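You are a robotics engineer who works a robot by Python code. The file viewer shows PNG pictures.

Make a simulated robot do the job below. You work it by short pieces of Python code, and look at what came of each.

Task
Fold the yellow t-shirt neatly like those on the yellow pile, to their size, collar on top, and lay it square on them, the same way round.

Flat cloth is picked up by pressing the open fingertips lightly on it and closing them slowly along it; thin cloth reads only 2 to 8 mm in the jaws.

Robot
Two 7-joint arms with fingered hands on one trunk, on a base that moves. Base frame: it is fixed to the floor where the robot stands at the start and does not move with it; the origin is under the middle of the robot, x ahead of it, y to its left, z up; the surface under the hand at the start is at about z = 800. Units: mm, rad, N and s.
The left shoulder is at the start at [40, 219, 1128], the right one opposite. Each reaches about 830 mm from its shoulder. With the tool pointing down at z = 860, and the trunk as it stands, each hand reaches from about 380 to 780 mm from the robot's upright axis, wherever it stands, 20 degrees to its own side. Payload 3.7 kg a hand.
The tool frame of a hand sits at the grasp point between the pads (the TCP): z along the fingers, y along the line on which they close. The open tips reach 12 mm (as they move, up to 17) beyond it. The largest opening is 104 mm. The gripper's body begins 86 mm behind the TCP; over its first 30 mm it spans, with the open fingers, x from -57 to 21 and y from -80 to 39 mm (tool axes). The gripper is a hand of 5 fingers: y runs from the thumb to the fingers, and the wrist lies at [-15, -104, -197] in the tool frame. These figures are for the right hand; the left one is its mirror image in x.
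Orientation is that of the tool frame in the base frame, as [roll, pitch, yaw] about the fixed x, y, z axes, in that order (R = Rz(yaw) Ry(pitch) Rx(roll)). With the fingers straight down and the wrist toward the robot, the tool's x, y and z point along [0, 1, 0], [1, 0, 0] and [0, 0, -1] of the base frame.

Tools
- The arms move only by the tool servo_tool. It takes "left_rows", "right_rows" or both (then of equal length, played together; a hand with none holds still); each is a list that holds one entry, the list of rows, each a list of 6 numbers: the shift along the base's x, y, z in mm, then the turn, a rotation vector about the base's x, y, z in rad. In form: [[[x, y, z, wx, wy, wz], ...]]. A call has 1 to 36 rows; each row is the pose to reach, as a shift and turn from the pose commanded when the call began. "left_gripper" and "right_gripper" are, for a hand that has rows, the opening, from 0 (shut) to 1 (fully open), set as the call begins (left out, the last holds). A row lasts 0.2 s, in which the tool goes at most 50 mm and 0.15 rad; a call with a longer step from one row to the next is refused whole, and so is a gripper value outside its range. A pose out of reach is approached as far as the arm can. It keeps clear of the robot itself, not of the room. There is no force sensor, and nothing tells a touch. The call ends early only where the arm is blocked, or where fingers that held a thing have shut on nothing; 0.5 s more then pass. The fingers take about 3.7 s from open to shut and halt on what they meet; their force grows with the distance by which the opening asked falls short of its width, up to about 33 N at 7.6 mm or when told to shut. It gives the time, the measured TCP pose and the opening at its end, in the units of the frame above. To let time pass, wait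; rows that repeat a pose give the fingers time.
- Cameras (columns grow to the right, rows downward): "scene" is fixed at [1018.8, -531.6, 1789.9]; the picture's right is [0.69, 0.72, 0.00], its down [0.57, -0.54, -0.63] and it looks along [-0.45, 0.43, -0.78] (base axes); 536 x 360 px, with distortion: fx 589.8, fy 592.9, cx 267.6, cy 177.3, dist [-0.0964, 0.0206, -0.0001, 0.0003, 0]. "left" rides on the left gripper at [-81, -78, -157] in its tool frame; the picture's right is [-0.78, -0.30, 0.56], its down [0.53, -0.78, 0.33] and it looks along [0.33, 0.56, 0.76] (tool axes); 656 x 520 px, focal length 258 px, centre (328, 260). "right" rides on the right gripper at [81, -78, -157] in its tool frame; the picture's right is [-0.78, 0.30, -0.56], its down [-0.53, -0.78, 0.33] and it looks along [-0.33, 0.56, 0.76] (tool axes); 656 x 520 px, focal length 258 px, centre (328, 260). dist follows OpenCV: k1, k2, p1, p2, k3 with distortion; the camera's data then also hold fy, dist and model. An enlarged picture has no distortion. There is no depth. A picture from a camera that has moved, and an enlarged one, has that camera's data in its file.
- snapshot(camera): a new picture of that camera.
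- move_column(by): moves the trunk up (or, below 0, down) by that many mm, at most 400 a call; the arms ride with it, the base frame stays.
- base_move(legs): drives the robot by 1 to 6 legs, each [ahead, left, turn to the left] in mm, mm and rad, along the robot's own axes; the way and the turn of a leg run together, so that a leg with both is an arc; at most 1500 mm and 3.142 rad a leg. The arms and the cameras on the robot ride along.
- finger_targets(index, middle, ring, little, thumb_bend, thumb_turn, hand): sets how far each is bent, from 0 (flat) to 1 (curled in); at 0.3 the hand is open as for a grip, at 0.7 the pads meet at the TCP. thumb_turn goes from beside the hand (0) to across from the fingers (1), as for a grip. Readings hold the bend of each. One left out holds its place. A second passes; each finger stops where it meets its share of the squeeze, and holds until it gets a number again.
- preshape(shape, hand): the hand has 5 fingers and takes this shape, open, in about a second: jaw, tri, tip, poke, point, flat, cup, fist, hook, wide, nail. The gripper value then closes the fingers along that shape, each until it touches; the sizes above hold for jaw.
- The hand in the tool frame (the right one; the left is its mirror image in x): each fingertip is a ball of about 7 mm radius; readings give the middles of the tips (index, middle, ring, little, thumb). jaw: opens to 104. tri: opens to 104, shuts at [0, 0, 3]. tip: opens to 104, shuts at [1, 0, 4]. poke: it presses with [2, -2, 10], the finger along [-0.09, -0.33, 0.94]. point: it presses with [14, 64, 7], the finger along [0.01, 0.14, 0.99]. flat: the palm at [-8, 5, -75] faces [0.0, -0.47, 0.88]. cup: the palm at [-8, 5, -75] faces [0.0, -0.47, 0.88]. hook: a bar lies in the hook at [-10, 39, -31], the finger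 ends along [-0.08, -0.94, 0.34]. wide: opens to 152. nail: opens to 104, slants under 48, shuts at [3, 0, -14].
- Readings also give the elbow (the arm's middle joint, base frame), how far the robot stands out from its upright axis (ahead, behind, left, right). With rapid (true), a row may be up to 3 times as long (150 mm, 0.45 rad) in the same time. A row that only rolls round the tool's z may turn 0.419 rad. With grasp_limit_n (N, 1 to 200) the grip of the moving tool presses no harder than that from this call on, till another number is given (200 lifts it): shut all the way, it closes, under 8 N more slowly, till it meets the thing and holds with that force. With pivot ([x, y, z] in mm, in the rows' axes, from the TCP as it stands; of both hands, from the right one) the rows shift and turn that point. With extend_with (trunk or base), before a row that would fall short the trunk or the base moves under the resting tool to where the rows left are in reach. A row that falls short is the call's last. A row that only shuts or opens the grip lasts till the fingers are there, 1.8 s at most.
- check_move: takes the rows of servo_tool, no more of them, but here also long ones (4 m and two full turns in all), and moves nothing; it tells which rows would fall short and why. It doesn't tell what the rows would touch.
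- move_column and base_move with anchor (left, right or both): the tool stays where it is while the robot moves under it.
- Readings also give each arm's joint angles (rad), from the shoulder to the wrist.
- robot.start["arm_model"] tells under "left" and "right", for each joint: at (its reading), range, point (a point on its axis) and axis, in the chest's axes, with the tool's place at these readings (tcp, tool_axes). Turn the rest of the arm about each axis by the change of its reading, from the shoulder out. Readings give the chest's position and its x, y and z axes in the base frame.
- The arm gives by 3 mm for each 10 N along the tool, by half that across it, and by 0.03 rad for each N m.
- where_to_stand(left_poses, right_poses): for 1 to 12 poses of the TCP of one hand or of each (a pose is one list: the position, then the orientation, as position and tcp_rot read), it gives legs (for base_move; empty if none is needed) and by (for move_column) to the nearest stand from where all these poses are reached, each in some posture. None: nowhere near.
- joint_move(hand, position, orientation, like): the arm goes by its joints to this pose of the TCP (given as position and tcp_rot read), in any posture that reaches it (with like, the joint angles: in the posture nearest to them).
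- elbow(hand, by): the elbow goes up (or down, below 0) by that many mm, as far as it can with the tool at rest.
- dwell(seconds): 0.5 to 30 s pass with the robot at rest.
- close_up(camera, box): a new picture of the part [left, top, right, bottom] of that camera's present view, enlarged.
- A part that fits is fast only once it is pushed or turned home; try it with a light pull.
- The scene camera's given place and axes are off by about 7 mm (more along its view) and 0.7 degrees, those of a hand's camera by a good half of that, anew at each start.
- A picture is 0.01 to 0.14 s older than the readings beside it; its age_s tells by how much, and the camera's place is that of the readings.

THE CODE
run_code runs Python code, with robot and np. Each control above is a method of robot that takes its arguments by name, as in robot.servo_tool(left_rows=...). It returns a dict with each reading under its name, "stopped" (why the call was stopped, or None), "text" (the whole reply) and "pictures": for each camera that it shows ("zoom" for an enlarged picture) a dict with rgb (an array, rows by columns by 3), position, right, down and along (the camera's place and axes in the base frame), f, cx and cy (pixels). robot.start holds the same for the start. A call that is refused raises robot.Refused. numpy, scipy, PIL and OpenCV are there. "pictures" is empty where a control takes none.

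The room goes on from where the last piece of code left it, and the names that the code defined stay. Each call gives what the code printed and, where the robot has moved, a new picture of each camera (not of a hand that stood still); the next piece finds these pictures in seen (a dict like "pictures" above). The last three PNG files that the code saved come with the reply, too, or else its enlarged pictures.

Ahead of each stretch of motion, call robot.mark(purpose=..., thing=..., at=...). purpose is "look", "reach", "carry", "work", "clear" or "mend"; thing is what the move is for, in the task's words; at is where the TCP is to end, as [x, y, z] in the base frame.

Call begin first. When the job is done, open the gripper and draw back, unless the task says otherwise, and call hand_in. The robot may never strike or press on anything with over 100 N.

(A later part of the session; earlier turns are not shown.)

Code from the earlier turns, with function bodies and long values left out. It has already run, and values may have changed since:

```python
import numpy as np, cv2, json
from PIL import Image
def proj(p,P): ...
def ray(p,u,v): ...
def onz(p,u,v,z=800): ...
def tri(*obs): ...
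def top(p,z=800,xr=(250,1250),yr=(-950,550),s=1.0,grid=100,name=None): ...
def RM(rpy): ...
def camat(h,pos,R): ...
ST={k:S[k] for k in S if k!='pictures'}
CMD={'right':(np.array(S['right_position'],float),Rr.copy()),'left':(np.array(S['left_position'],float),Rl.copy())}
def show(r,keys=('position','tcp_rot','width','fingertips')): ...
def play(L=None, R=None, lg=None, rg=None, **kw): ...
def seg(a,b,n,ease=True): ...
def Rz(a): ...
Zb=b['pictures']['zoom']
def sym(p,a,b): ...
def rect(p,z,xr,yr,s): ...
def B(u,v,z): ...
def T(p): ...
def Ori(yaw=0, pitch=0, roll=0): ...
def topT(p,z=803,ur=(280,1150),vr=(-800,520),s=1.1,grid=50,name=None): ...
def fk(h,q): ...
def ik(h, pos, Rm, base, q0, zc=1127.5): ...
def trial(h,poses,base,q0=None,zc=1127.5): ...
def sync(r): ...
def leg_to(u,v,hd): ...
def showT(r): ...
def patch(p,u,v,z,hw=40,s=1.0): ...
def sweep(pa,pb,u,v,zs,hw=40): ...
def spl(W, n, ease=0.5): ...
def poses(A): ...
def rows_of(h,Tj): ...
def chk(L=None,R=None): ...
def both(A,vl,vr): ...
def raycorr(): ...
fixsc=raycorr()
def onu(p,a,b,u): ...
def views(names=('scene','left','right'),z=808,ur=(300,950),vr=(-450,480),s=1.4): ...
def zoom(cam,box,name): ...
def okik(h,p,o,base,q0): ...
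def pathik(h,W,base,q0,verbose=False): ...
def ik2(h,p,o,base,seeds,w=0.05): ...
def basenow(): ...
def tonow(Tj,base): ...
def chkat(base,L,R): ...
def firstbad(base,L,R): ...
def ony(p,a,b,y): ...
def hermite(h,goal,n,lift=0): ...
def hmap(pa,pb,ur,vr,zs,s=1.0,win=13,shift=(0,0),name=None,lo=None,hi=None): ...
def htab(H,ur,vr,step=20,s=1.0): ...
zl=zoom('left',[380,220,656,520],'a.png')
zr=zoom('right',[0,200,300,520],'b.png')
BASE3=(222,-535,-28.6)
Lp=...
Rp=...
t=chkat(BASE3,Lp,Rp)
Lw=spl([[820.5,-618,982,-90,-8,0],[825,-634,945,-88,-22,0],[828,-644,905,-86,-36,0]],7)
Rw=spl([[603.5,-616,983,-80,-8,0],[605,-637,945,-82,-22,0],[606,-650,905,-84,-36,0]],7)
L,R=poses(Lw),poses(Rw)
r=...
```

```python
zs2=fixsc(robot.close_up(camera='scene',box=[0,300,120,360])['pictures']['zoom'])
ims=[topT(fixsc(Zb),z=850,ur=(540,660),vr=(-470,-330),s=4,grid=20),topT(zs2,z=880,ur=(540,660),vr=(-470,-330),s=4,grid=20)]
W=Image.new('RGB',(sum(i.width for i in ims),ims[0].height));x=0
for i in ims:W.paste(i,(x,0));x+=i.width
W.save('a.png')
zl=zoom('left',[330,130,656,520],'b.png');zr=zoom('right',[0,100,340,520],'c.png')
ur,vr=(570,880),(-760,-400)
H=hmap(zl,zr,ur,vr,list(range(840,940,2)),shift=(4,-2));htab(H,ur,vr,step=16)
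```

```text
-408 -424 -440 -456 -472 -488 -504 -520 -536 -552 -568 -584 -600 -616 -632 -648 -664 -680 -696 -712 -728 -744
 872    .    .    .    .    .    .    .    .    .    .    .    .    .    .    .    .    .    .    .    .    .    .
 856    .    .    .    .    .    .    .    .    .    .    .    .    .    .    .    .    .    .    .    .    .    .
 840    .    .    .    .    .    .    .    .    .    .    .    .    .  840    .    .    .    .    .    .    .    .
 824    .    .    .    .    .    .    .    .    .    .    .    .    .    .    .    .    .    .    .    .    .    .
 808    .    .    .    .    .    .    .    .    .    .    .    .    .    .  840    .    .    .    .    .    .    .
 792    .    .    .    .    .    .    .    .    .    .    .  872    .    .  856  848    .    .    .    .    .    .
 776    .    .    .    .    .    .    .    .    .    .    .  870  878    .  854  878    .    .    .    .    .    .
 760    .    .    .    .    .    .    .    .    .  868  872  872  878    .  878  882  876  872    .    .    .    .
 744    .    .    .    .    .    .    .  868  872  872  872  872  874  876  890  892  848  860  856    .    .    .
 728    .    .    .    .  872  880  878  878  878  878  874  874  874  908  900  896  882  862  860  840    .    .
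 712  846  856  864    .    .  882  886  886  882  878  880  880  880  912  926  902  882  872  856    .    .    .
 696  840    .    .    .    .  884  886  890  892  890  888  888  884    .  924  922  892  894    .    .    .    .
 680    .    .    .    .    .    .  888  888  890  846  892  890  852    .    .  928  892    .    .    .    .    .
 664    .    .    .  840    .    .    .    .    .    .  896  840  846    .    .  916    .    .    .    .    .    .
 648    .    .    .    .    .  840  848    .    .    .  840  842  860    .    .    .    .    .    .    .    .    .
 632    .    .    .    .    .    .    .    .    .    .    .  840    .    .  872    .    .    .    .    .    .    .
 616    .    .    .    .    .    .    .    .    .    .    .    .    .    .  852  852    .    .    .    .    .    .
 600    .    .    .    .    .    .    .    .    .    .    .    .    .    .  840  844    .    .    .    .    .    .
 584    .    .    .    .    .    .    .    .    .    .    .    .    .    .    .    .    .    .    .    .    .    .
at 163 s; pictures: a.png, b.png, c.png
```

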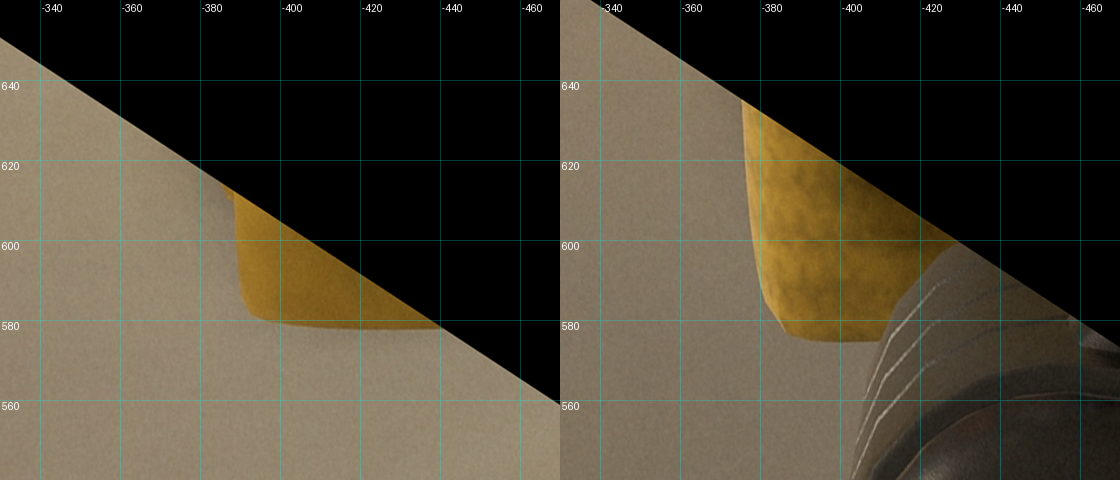

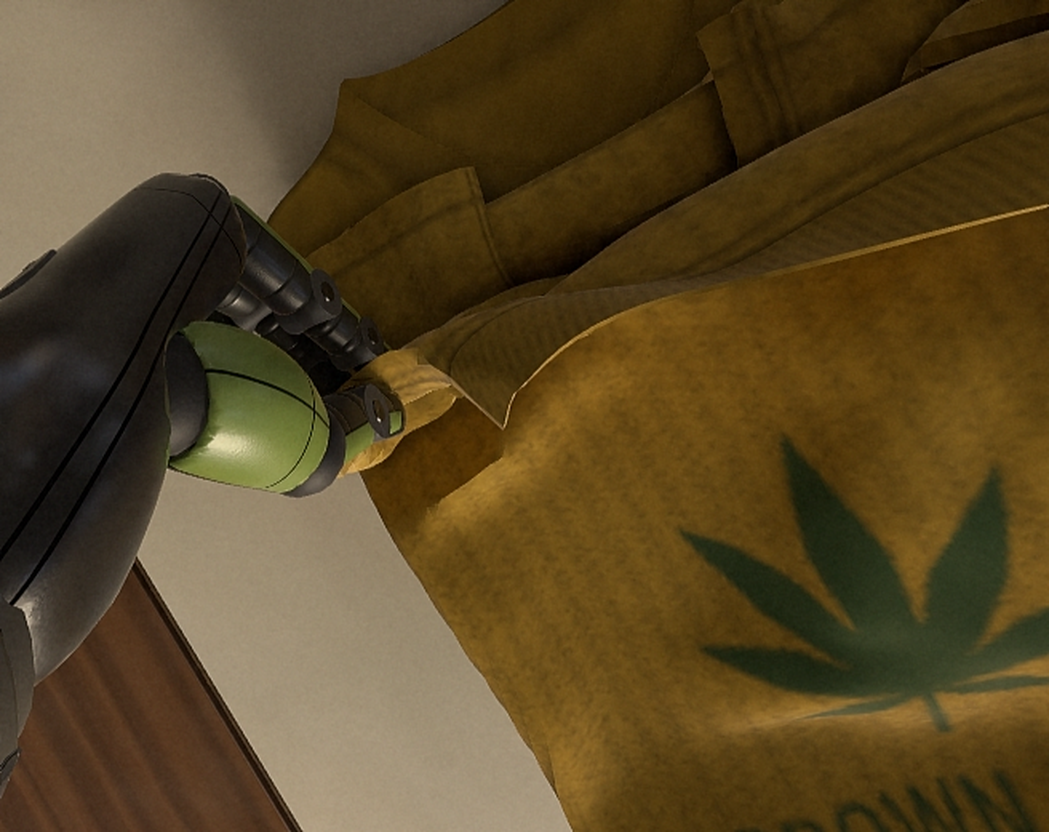

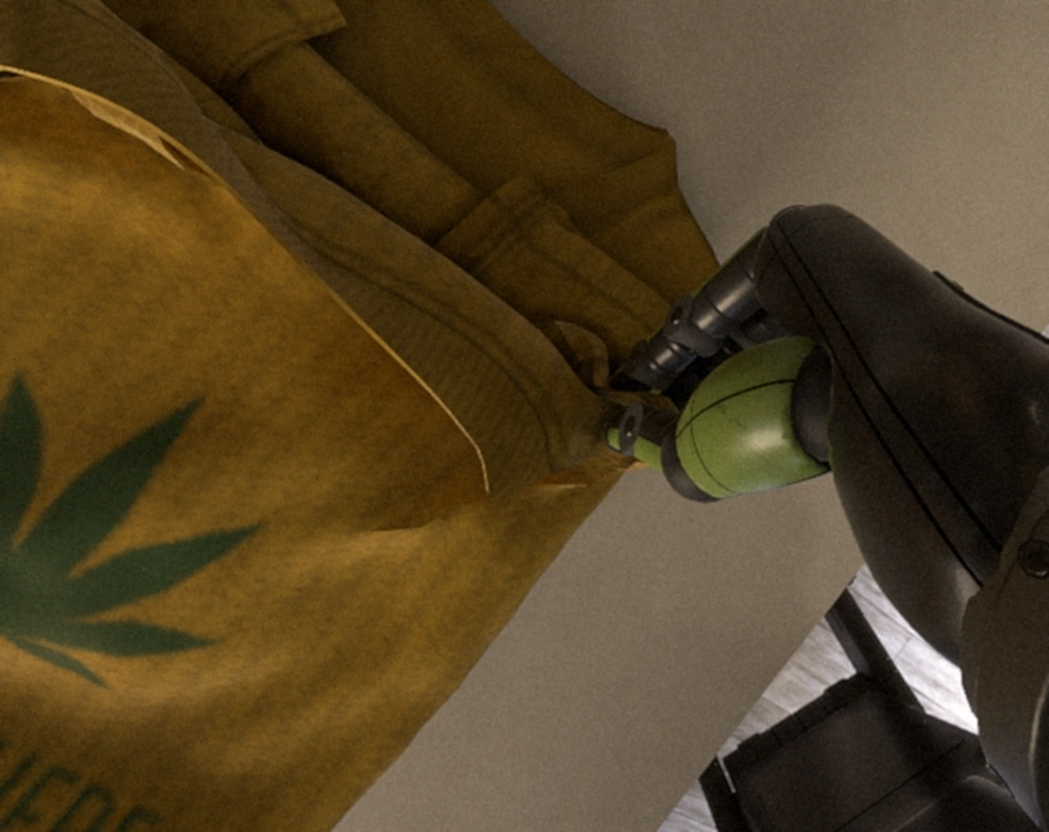

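```python
print(CMD)
for c in ('scene','left','right'):
    r=robot.snapshot(camera=c)
    seen[c]=r['pictures'][c]
from PIL import Image
Image.fromarray(seen['left']['rgb']).save('l.png');Image.fromarray(seen['right']['rgb']).save('r.png')
print(r['text'])
z=zoom('scene',[130,40,330,175],'s.png')
```

```text
{'right': (array([ 481.31745722, -747.04049781,  905.        ]), array([[ 0.99731448, -0.05925095,  0.04304833],
       [-0.0732382 , -0.80684436,  0.58620674],
       [ 0.        , -0.58778525, -0.80901699]])), 'left': (array([ 700.87139063, -780.44813652,  905.        ]), array([[ 0.99415096, -0.08737331,  0.06348043],
       [-0.10799936, -0.80428502,  0.58434728],
       [ 0.        , -0.58778525, -0.80901699]]))}
taken
at 169 s; pictures: l.png, r.png, s.png
```

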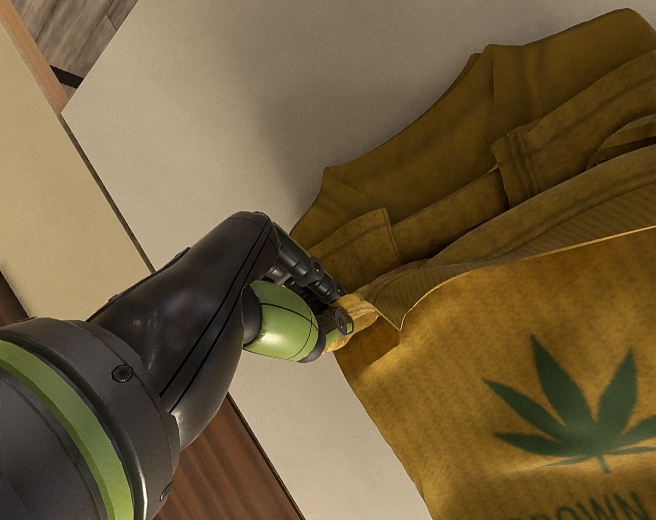

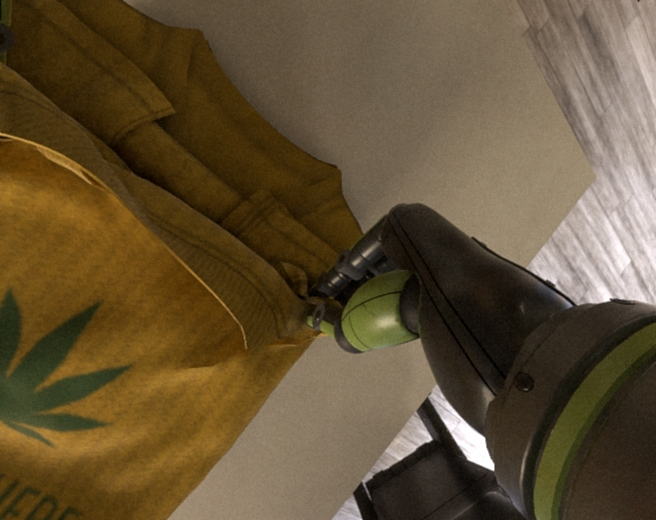

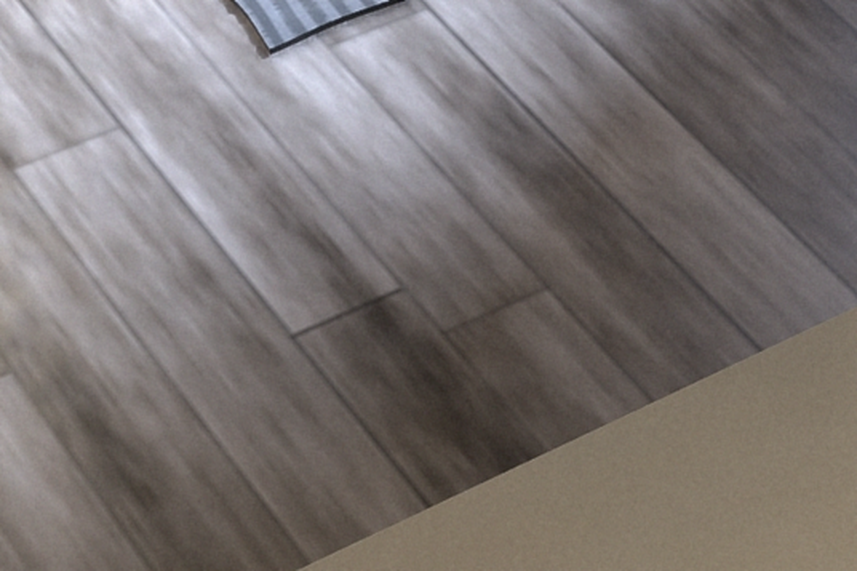

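```python
Image.fromarray(seen['scene']['rgb']).resize((1072,720),Image.LANCZOS).save('s.png')
print(ST.keys())
for h in ('left','right'):
    p,M=CMD[h]
    print(h,[T(p+M@np.array(t)).round(0) for t in ST[h+'_fingertips']], ST[h+'_fingertips'])
a=zoom('left',[280,120,656,420],'l.png');b=zoom('right',[0,80,376,400],'r.png')
```

```text
dict_keys(['stopped', 'text', 't', 'left_position', 'left_tcp_rot', 'left_width', 'left_shape', 'left_bend', 'left_fingertips', 'left_joint angles', 'left_elbow', 'right_position', 'right_tcp_rot', 'right_width', 'right_shape', 'right_bend', 'right_fingertips', 'right_joint angles', 'right_elbow', 'trunk travel left (down, up)', 'robot x, y, heading', 'stands out', 'chest position', 'chest axes', 'arm_model', "right joints allow a turn about the tool's z of", "left joints allow a turn about the tool's z of"])
left [array([ 821., -644.,  901.]), array([ 839., -643.,  899.]), array([ 856., -641.,  904.]), array([ 871., -650.,  913.]), array([ 825., -633.,  909.])] [[-7.2, 2.1, 4.0], [11.2, 3.1, 4.6], [28.5, -0.4, 1.2], [42.4, 2.4, -12.1], [-1.7, -11.5, 3.8]]
right [array([ 612., -650.,  900.]), array([ 594., -651.,  900.]), array([ 578., -652.,  904.]), array([ 565., -663.,  914.]), array([ 605., -639.,  910.])] [[6.0, 3.1, 4.0], [-12.5, 2.5, 4.3], [-28.0, 0.0, 1.1], [-42.2, 2.1, -12.2], [-0.1, -12.0, 2.5]]
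at 174 s; pictures: s.png, l.png, r.png
```

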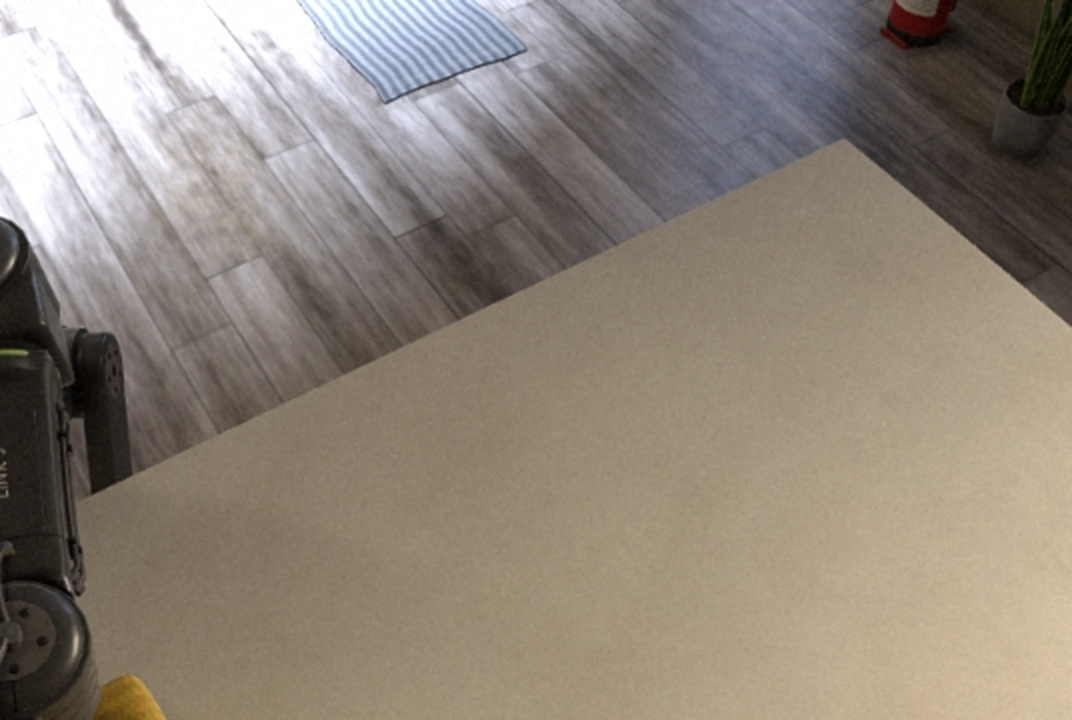

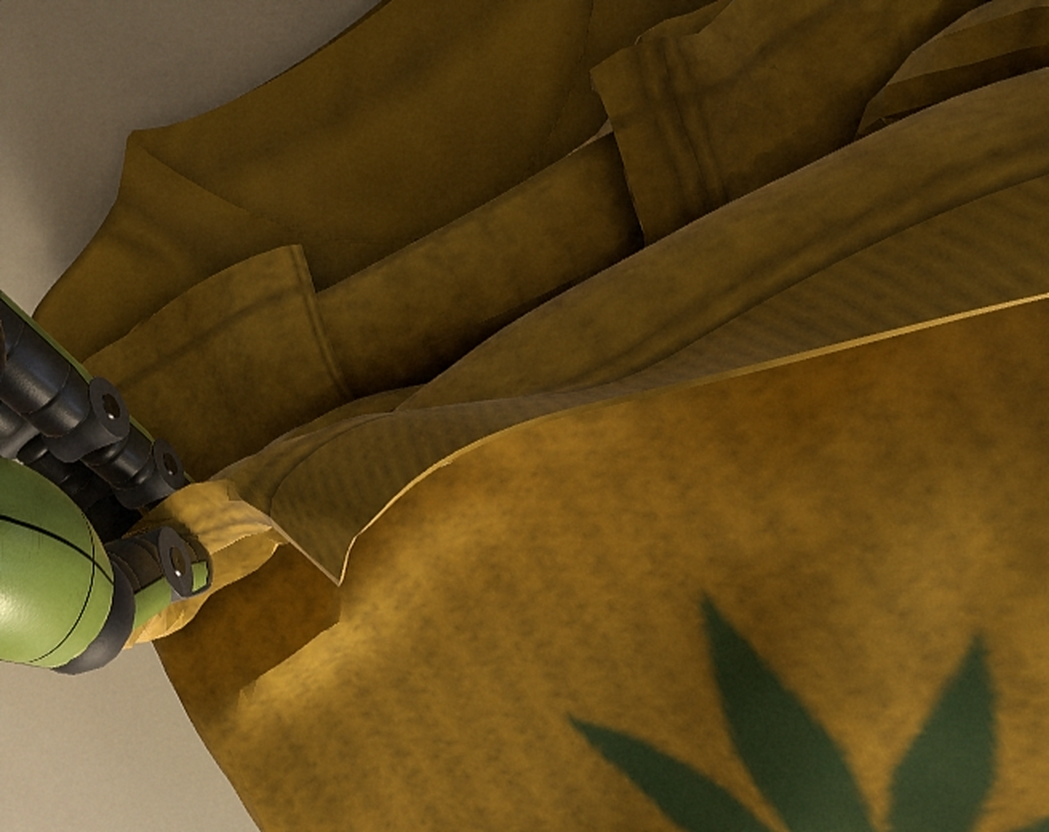

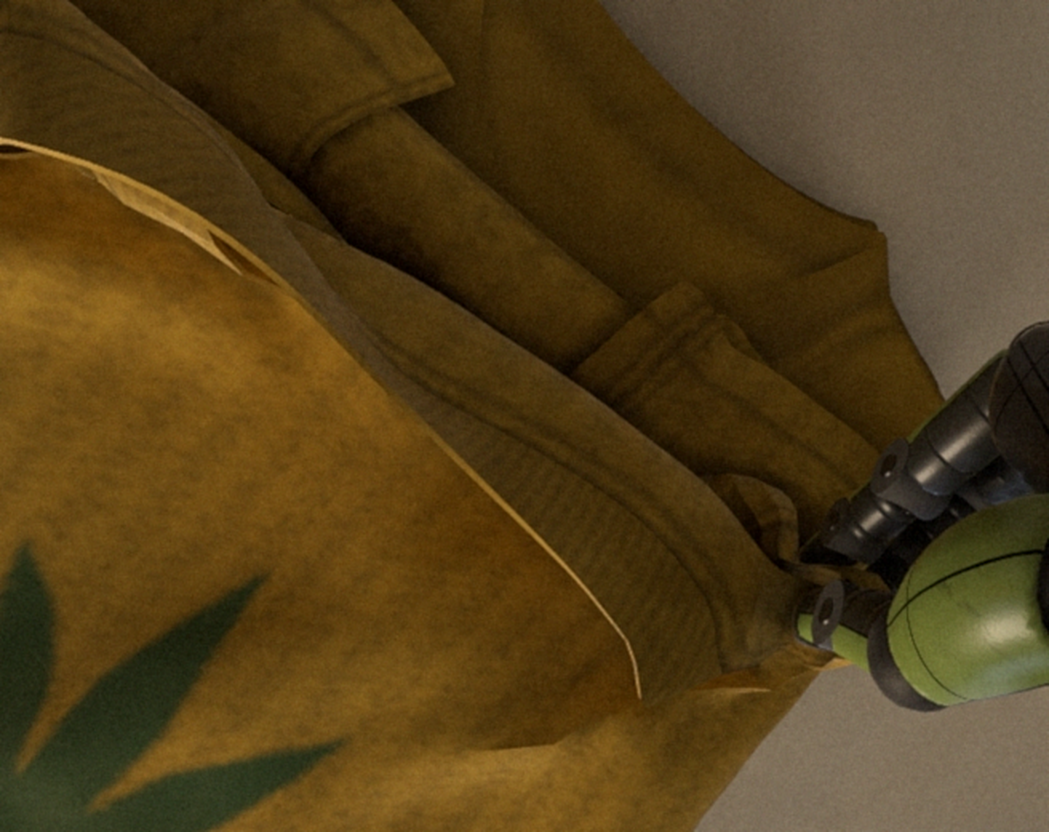

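```python
for pit in (-10,0,10,15):
  for v in (-655,-720,-790):
    L=poses([[822,v,900,-86,pit,0]]);R=poses([[612,v,900,-84,pit,0]])
    print(pit,v,chk(L,R))
```

```text
every row is in reach
left fingertips at the last pose, as now bent (base frame): [[686.0, -791.0, 896.0], [705.0, -794.0, 894.0], [721.0, -794.0, 899.0], [735.0, -800.0, 911.0], [693.0, -779.0, 899.0]]
right fingertips at the last pose, as now bent (base frame): [[491.0, -756.0, 895.0], [473.0, -755.0, 895.0], [458.0, -751.0, 899.0], [443.0, -755.0, 911.0], [487.0, -741.0, 899.0]]
-10 -655 True
every row is in reach
left fingertips at the last pose, as now bent (base frame): [[674.0, -855.0, 896.0], [693.0, -858.0, 894.0], [709.0, -858.0, 899.0], [724.0, -864.0, 911.0], [682.0, -842.0, 899.0]]
right fingertips at the last pose, as now bent (base frame): [[480.0, -820.0, 895.0], [461.0, -819.0, 895.0], [446.0, -815.0, 899.0], [432.0, -819.0, 911.0], [475.0, -805.0, 899.0]]
-10 -720 True
every row is in reach
left fingertips at the last pose, as now bent (base frame): [[662.0, -924.0, 896.0], [681.0, -927.0, 894.0], [697.0, -927.0, 899.0], [711.0, -932.0, 911.0], [669.0, -911.0, 899.0]]
right fingertips at the last pose, as now bent (base frame): [[468.0, -889.0, 895.0], [449.0, -888.0, 895.0], [434.0, -884.0, 899.0], [420.0, -887.0, 911.0], [463.0, -874.0, 899.0]]
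-10 -790 True
every row is in reach
left fingertips at the last pose, as now bent (base frame): [[686.0, -792.0, 896.0], [705.0, -795.0, 895.0], [721.0, -794.0, 899.0], [736.0, -798.0, 912.0], [693.0, -779.0, 897.0]]
right fingertips at the last pose, as now bent (base frame): [[491.0, -757.0, 896.0], [472.0, -756.0, 896.0], [458.0, -752.0, 899.0], [444.0, -753.0, 912.0], [487.0, -742.0, 897.0]]
0 -655 True
every row is in reach
left fingertips at the last pose, as now bent (base frame): [[674.0, -856.0, 896.0], [693.0, -859.0, 895.0], [709.0, -858.0, 899.0], [724.0, -861.0, 912.0], [682.0, -843.0, 897.0]]
right fingertips at the last pose, as now bent (base frame): [[480.0, -821.0, 896.0], [461.0, -820.0, 896.0], [446.0, -816.0, 899.0], [432.0, -817.0, 912.0], [475.0, -806.0, 897.0]]
0 -720 True
every row is in reach
left fingertips at the last pose, as now bent (base frame): [[662.0, -925.0, 896.0], [681.0, -928.0, 895.0], [697.0, -927.0, 899.0], [712.0, -930.0, 912.0], [669.0, -912.0, 897.0]]
right fingertips at the last pose, as now bent (base frame): [[468.0, -890.0, 896.0], [449.0, -888.0, 896.0], [434.0, -884.0, 899.0], [420.0, -885.0, 912.0], [463.0, -874.0, 897.0]]
0 -790 True
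every row is in reach
left fingertips at the last pose, as now bent (base frame): [[686.0, -793.0, 896.0], [705.0, -796.0, 896.0], [721.0, -794.0, 899.0], [736.0, -795.0, 912.0], [693.0, -780.0, 895.0]]
right fingertips at the last pose, as now bent (base frame): [[491.0, -758.0, 896.0], [472.0, -756.0, 896.0], [458.0, -752.0, 899.0], [444.0, -750.0, 912.0], [486.0, -742.0, 895.0]]
10 -655 True
every row is in reach
left fingertips at the last pose, as now bent (base frame): [[674.0, -857.0, 896.0], [693.0, -860.0, 896.0], [709.0, -858.0, 899.0], [724.0, -859.0, 912.0], [682.0, -844.0, 895.0]]
right fingertips at the last pose, as now bent (base frame): [[480.0, -822.0, 896.0], [461.0, -820.0, 896.0], [446.0, -816.0, 899.0], [432.0, -814.0, 912.0], [475.0, -806.0, 895.0]]
10 -720 True
every row is in reach
left fingertips at the last pose, as now bent (base frame): [[662.0, -926.0, 896.0], [681.0, -929.0, 896.0], [697.0, -927.0, 899.0], [712.0, -928.0, 912.0], [669.0, -912.0, 895.0]]
right fingertips at the last pose, as now bent (base frame): [[467.0, -890.0, 896.0], [449.0, -889.0, 896.0], [434.0, -885.0, 899.0], [420.0, -883.0, 912.0], [463.0, -875.0, 895.0]]
10 -790 True
every row is in reach
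left fingertips at the last pose, as now bent (base frame): [[686.0, -793.0, 897.0], [704.0, -796.0, 896.0], [721.0, -794.0, 899.0], [736.0, -794.0, 912.0], [693.0, -780.0, 894.0]]
right fingertips at the last pose, as now bent (base frame): [[491.0, -758.0, 897.0], [472.0, -757.0, 897.0], [458.0, -752.0, 899.0], [444.0, -749.0, 912.0], [486.0, -743.0, 894.0]]
15 -655 True
every row is in reach
left fingertips at the last pose, as now bent (base frame): [[674.0, -857.0, 897.0], [693.0, -860.0, 896.0], [709.0, -858.0, 899.0], [724.0, -858.0, 912.0], [682.0, -844.0, 894.0]]
right fingertips at the last pose, as now bent (base frame): [[480.0, -822.0, 897.0], [461.0, -821.0, 897.0], [446.0, -816.0, 899.0], [432.0, -813.0, 912.0], [475.0, -807.0, 894.0]]
15 -720 True
every row is in reach
left fingertips at the last pose, as now bent (base frame): [[662.0, -926.0, 897.0], [681.0, -929.0, 896.0], [697.0, -927.0, 899.0], [712.0, -927.0, 912.0], [669.0, -913.0, 894.0]]
right fingertips at the last pose, as now bent (base frame): [[467.0, -891.0, 897.0], [448.0, -889.0, 897.0], [434.0, -885.0, 899.0], [420.0, -882.0, 912.0], [463.0, -876.0, 894.0]]
15 -790 True
at 181 s; pictures: scene
```

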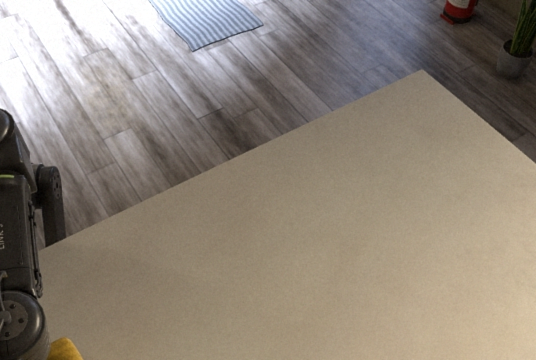

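```python
robot.mark(purpose='work',thing='yellow t-shirt',at=B(828,-662,898).tolist())
gl=poses([[828,-662,898,-86,-33,0]])[0];gr=poses([[606,-667,898,-84,-33,0]])[0]
r=play(L=seg(CMD['left'],gl,5),R=seg(CMD['right'],gr,5));showT(r)
robot.mark(purpose='clear',thing='yellow t-shirt',at=B(828,-664,902).tolist())
gl2=poses([[828,-664,902,-86,-10,0]])[0];gr2=poses([[606,-669,902,-84,-10,0]])[0]
r=play(L=[gl]*3+seg(gl,gl2,8),R=[gr]*3+seg(gr,gr2,8),lg=0.62,rg=0.62);showT(r)
a=zoom('left',[200,60,656,460],'l.png');b=zoom('right',[0,40,456,440],'r.png')
```

```text
t 182.3 stopped None base [ 218.8 -534.7] -28.6
left [ 828.7 -662.3  898.4] cmd [ 828. -662.  898.] w 0.0 tips [[-6.6, 2.4, 3.2], [11.2, 3.1, 4.6], [28.5, -0.4, 1.2], [42.4, 2.4, -12.1], [-1.7, -11.5, 3.8]]
right [ 606.1 -667.4  897.4] cmd [ 606. -667.  898.] w 0.0 tips [[6.0, 3.1, 4.0], [-14.1, 2.9, 4.3], [-28.0, 0.0, 1.1], [-42.2, 2.1, -12.2], [-0.1, -12.0, 2.5]]
t 185.8 stopped None base [ 218.8 -534.7] -28.6
left [ 828.4 -664.4  901.6] cmd [ 828. -664.  902.] w 62.3 tips [[-6.2, 38.6, 4.0], [11.1, 39.1, 4.2], [27.0, 38.4, 1.5], [43.4, 41.8, -11.6], [-0.7, -40.7, 2.5]]
right [ 605.4 -668.8  902.2] cmd [ 606. -669.  902.] w 63.5 tips [[6.2, 39.0, 4.2], [-10.6, 39.7, 4.2], [-26.7, 40.4, 0.1], [-42.6, 43.1, -11.9], [0.5, -40.9, 3.5]]
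at 187 s; pictures: scene, right, left, l.png, r.png
```

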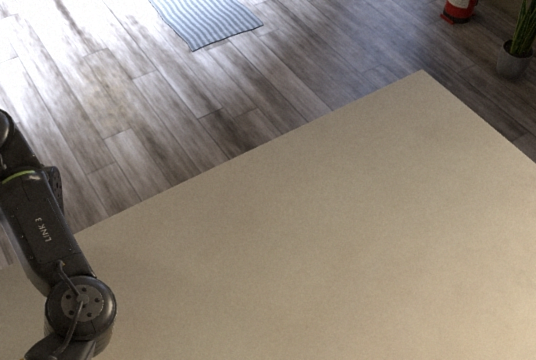

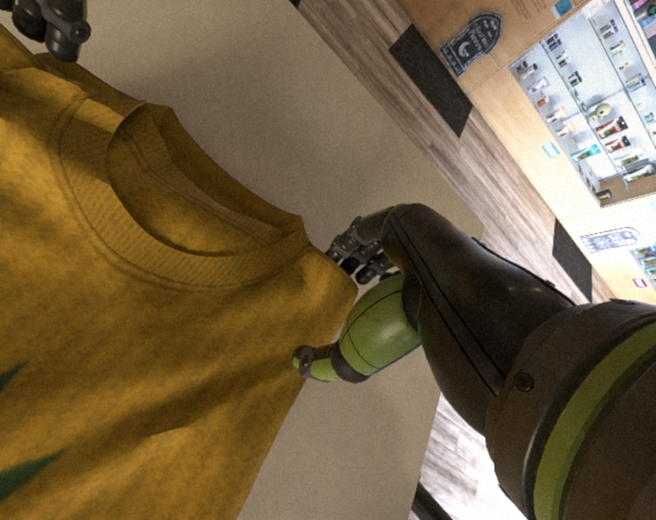

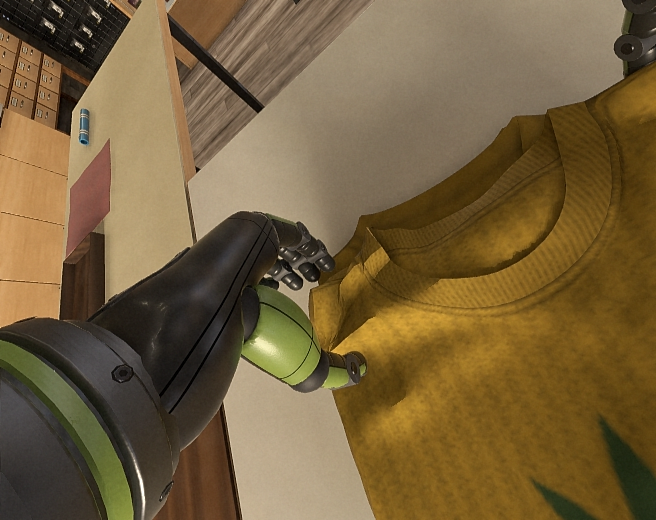

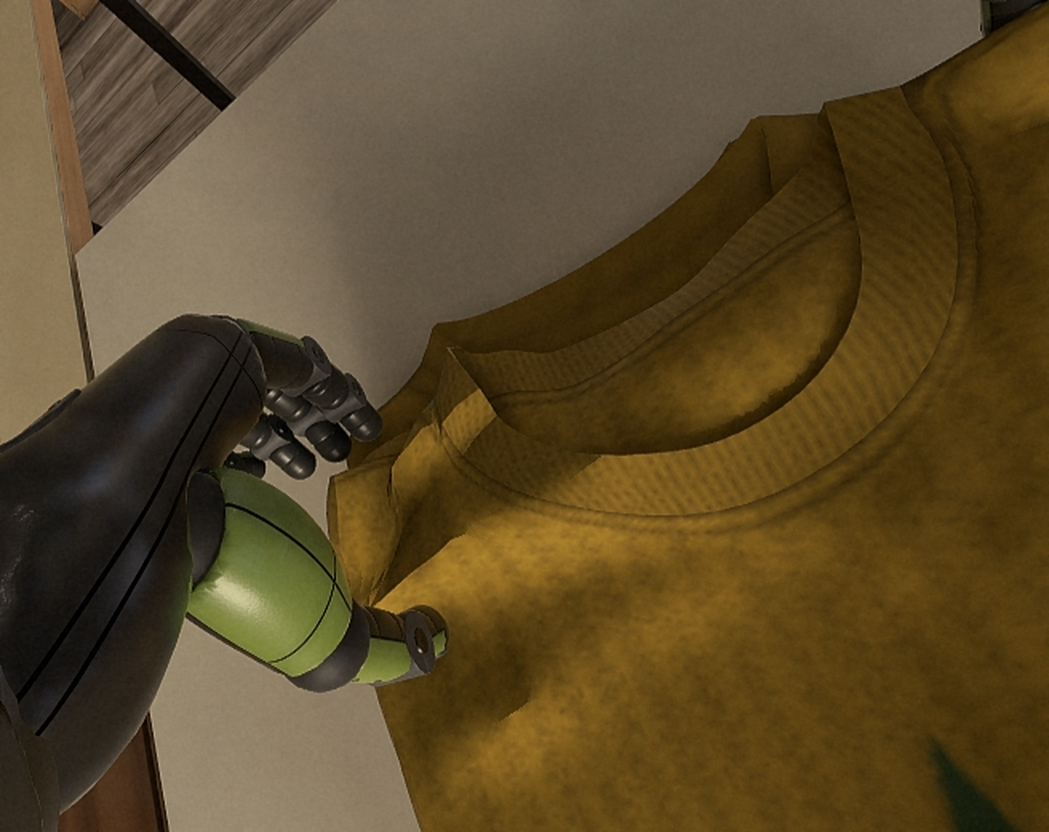

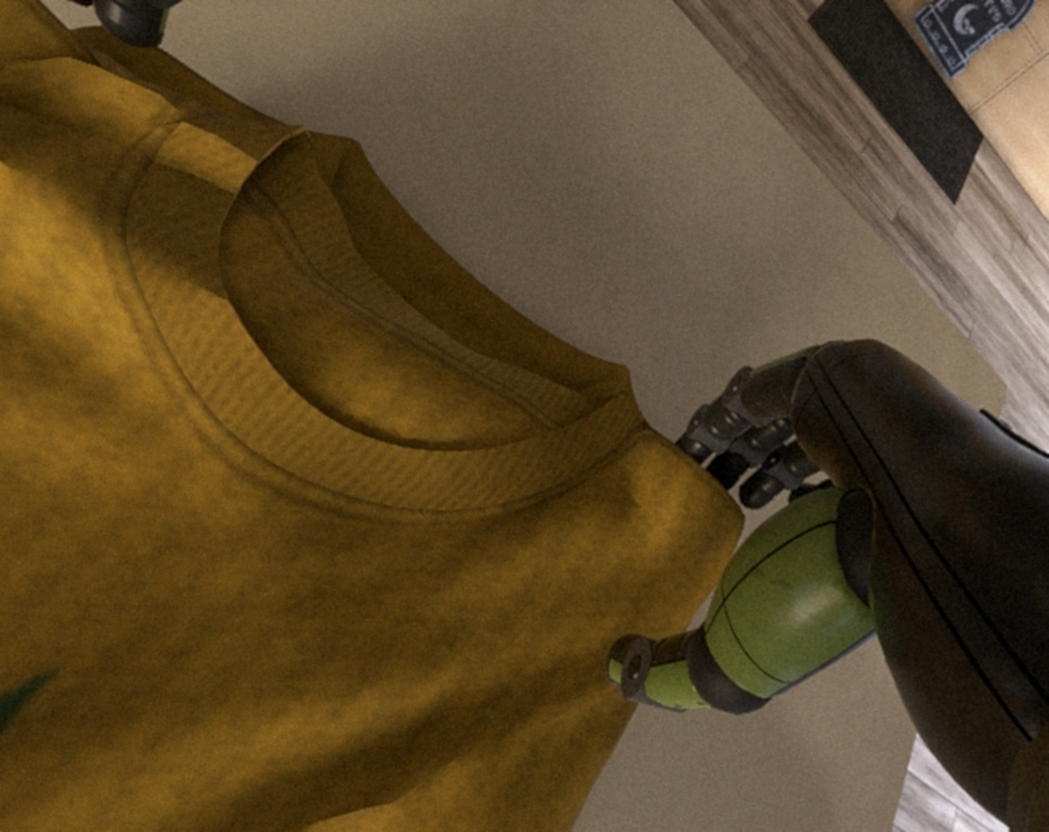

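```python
a=zoom('left',[270,190,430,370],'l.png');b=zoom('right',[240,180,400,360],'r.png');c=zoom('left',[520,20,656,170],'l2.png')
```

```text
at 189 s; pictures: l.png, r.png, l2.png
```

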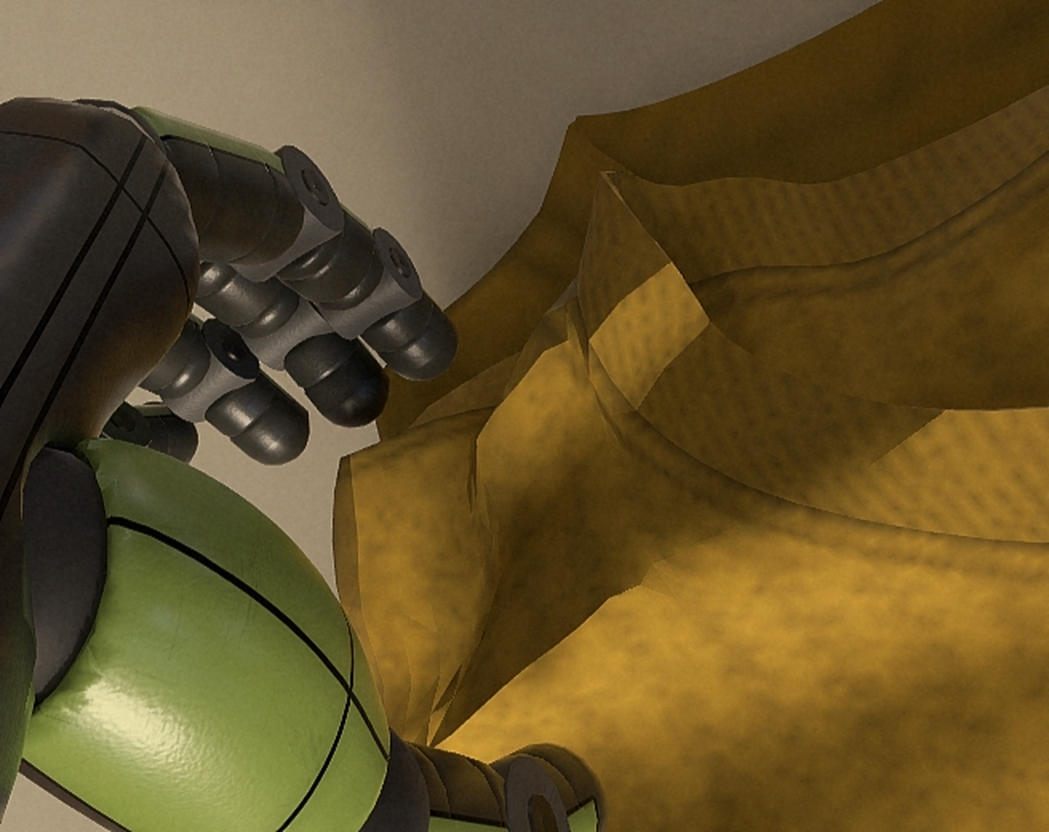

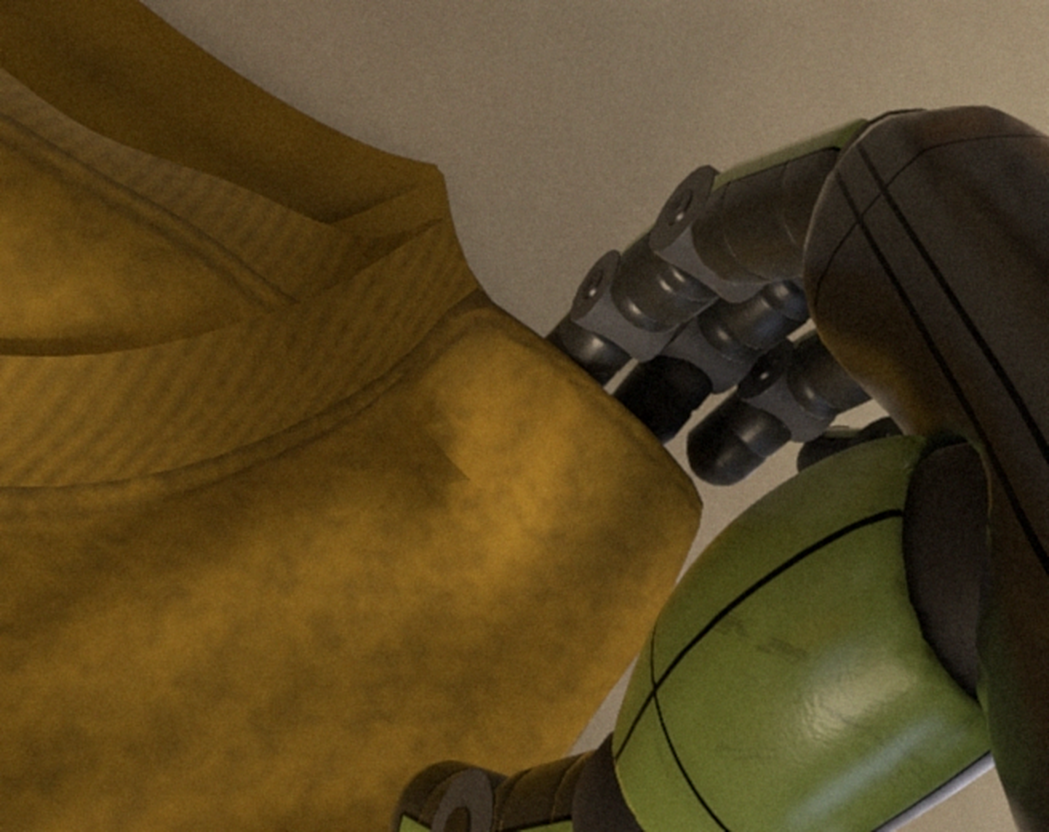

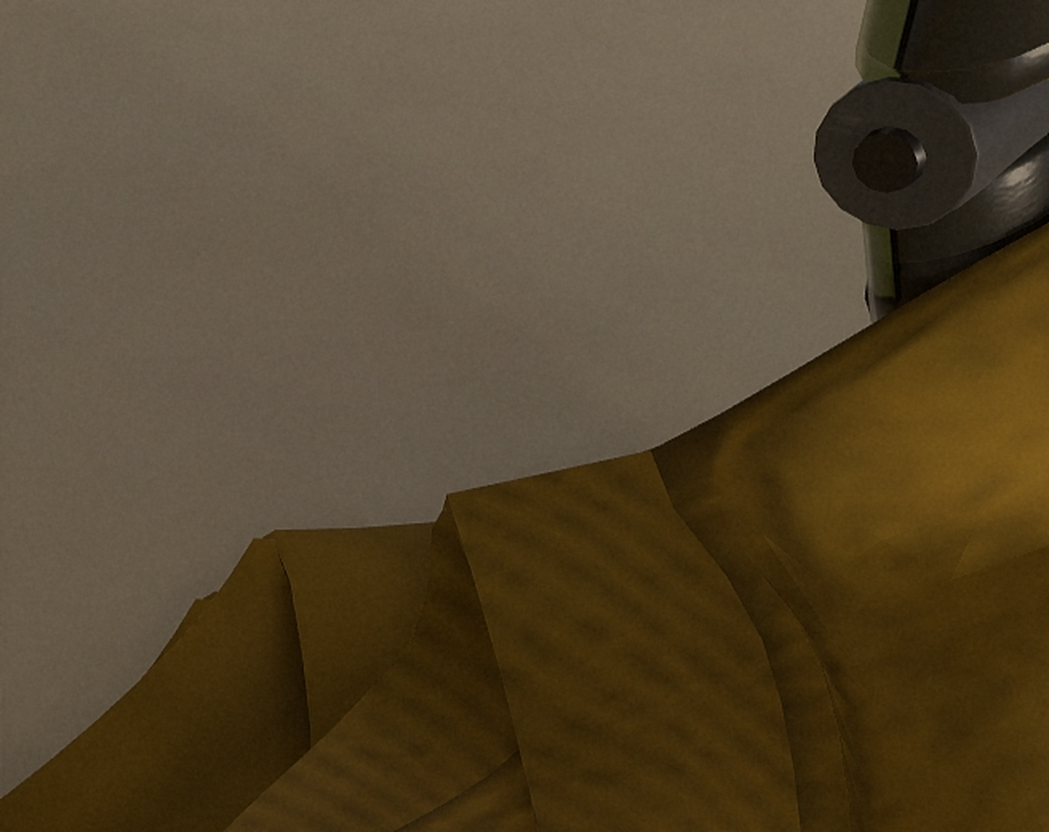

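```python
zl=robot.close_up(camera='left',box=[300,60,656,460])['pictures']['zoom'];zr=robot.close_up(camera='right',box=[0,40,380,460])['pictures']['zoom']
ur=(570,880);vr=(-770,-560)
H=hmap(zl,zr,ur,vr,np.arange(850,935,2),shift=(4,-2),name='h.png');htab(H,ur,vr,step=14)
topT(zl,z=890,ur=ur,vr=vr,s=2.5,name='a.png');topT(zr,z=890,ur=ur,vr=vr,s=2.5,name='b.png')
pl=seen['left'];pr=seen['right']
for nm,l,rr in (('far collar tip',(363,227),(145,104)),('near collar tip',(548,110),(303,229)),('pile far tip',(358,215),(168,108)),('pile near tip',(515,116),(302,216))):
    X,e=tri((pl,*l),(pr,*rr));print(nm,T(X).round(),e)
```

```text
-567 -581 -595 -609 -623 -637 -651 -665 -679 -693 -707 -721 -735 -749 -763
 873    .    .    .    .    .    .    .    .    .    .    .    .    .    .    .
 859    .    .    .    .    .    .    .    .    .    .    .    .    .    .    .
 845    .    .    .    .    .    .    .    .    .    .    .    .    .    .    .
 831    .    .    .    .    .    .    .    .    .    .    .    .    .    .    .
 817    .    .    .    .    .    .    .    .  878  876  894    .    .    .    .
 803    .    .    .    .    .    .  864  884  884  884  896    .    .    .    .
 789    .    .    .    .    .  892  874  884  884  884    .    .    .    .    .
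 775    .    .    .    .    .  884  892  884  886  888  886    .    .  856    .
 761    .    .    .  870  876  888  890  884  886  886  880  894  878  854    .
 747    .    .    .  874  878  896  896  882  888  884  918  898  876    .    .
 733    .    .  870  874  878  898  890  882  872  850  926  898  872  850    .
 719  872  872  872  876  878  882  882  884  872  858  850  896  866  850  932
 705    .  876  878  880  880  882  884  884  874  858  850    .  862    .  914
 691    .    .    .  882  882  884  886  886  880  864  858    .    .  850    .
 677    .  866    .  908  880  882  888  888  884  870  862  850    .  850    .
 663    .    .    .    .    .  920  886  886  884  878  862  854    .    .    .
 649    .    .    .    .  852    .    .  886  886  878  878    .  871  858    .
 635    .    .    .    .    .  850    .    .    .  888  890  884  870  854    .
 621    .    .    .    .    .    .    .  854    .    .    .  870    .    .  850
 607    .    .    .    .    .    .    .    .    .    .    .    .    .    .    .
 593    .    .    .    .    .    .    .    .    .    .    .    .    .    .    .
 579    .    .    .    .    .    .    .    .    .    .    .    .    .    .    .
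far collar tip [ 784. -713.  884.] [2.2, 2.2]
near collar tip [ 650. -715.  888.] [0.4, 0.4]
pile far tip [ 790. -740.  856.] [3.2, 3.2]
pile near tip [ 654. -737.  866.] [0.0, 0.0]
at 189 s; pictures: h.png, a.png, b.png
```

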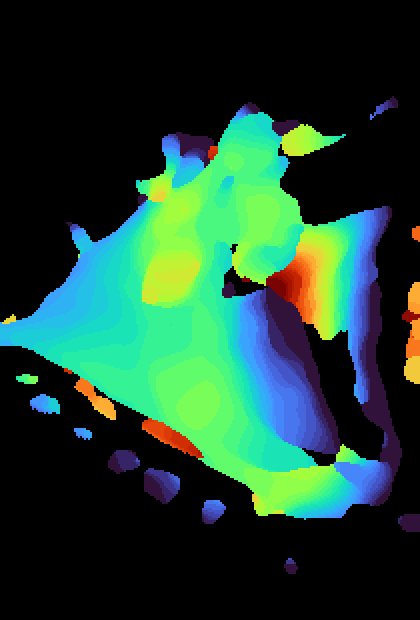

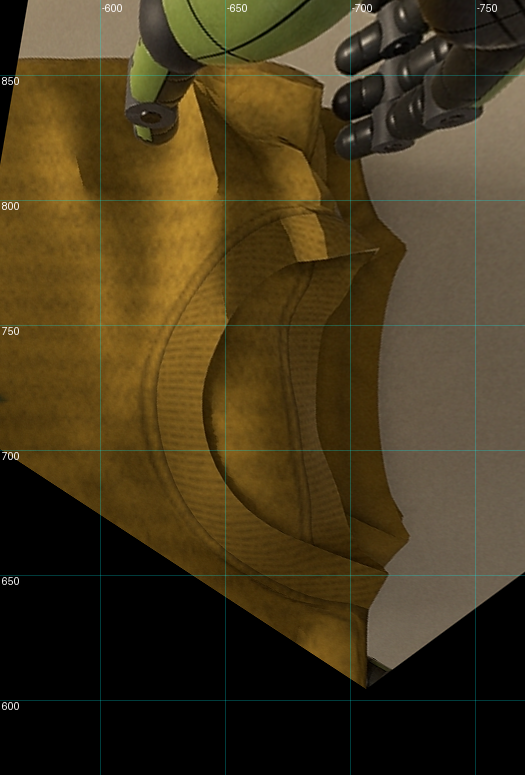

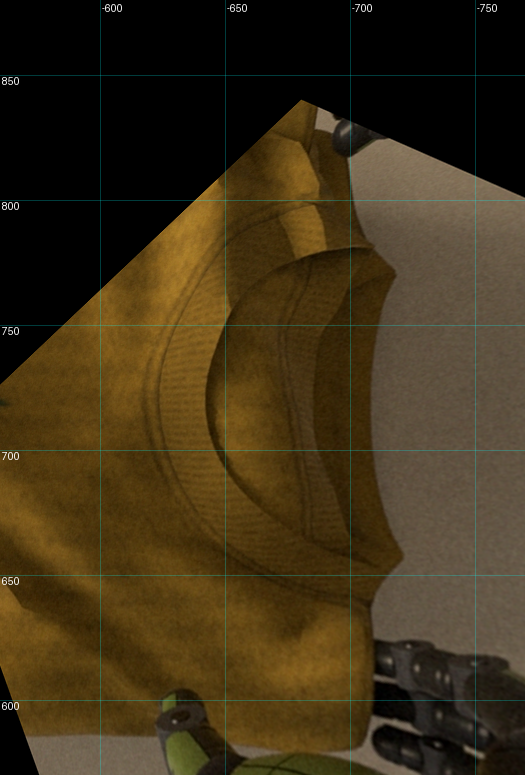

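```python
za=zoom('left',[520,380,656,520],'l.png');zb=zoom('right',[0,320,140,520],'r.png')
print(za['rgb'].shape,zb['rgb'].shape)
X,e=tri((pl,601,416),(pr,25,363));print(T(X).round(),e)
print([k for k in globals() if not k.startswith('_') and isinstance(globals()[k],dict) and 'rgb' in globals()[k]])
```

```text
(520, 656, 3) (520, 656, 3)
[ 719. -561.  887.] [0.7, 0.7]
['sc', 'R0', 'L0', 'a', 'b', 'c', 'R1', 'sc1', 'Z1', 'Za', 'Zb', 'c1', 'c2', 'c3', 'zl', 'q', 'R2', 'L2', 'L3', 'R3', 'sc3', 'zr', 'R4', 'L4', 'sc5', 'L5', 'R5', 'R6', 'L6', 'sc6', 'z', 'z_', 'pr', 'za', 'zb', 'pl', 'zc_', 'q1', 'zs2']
at 189 s; pictures: l.png, r.png
```

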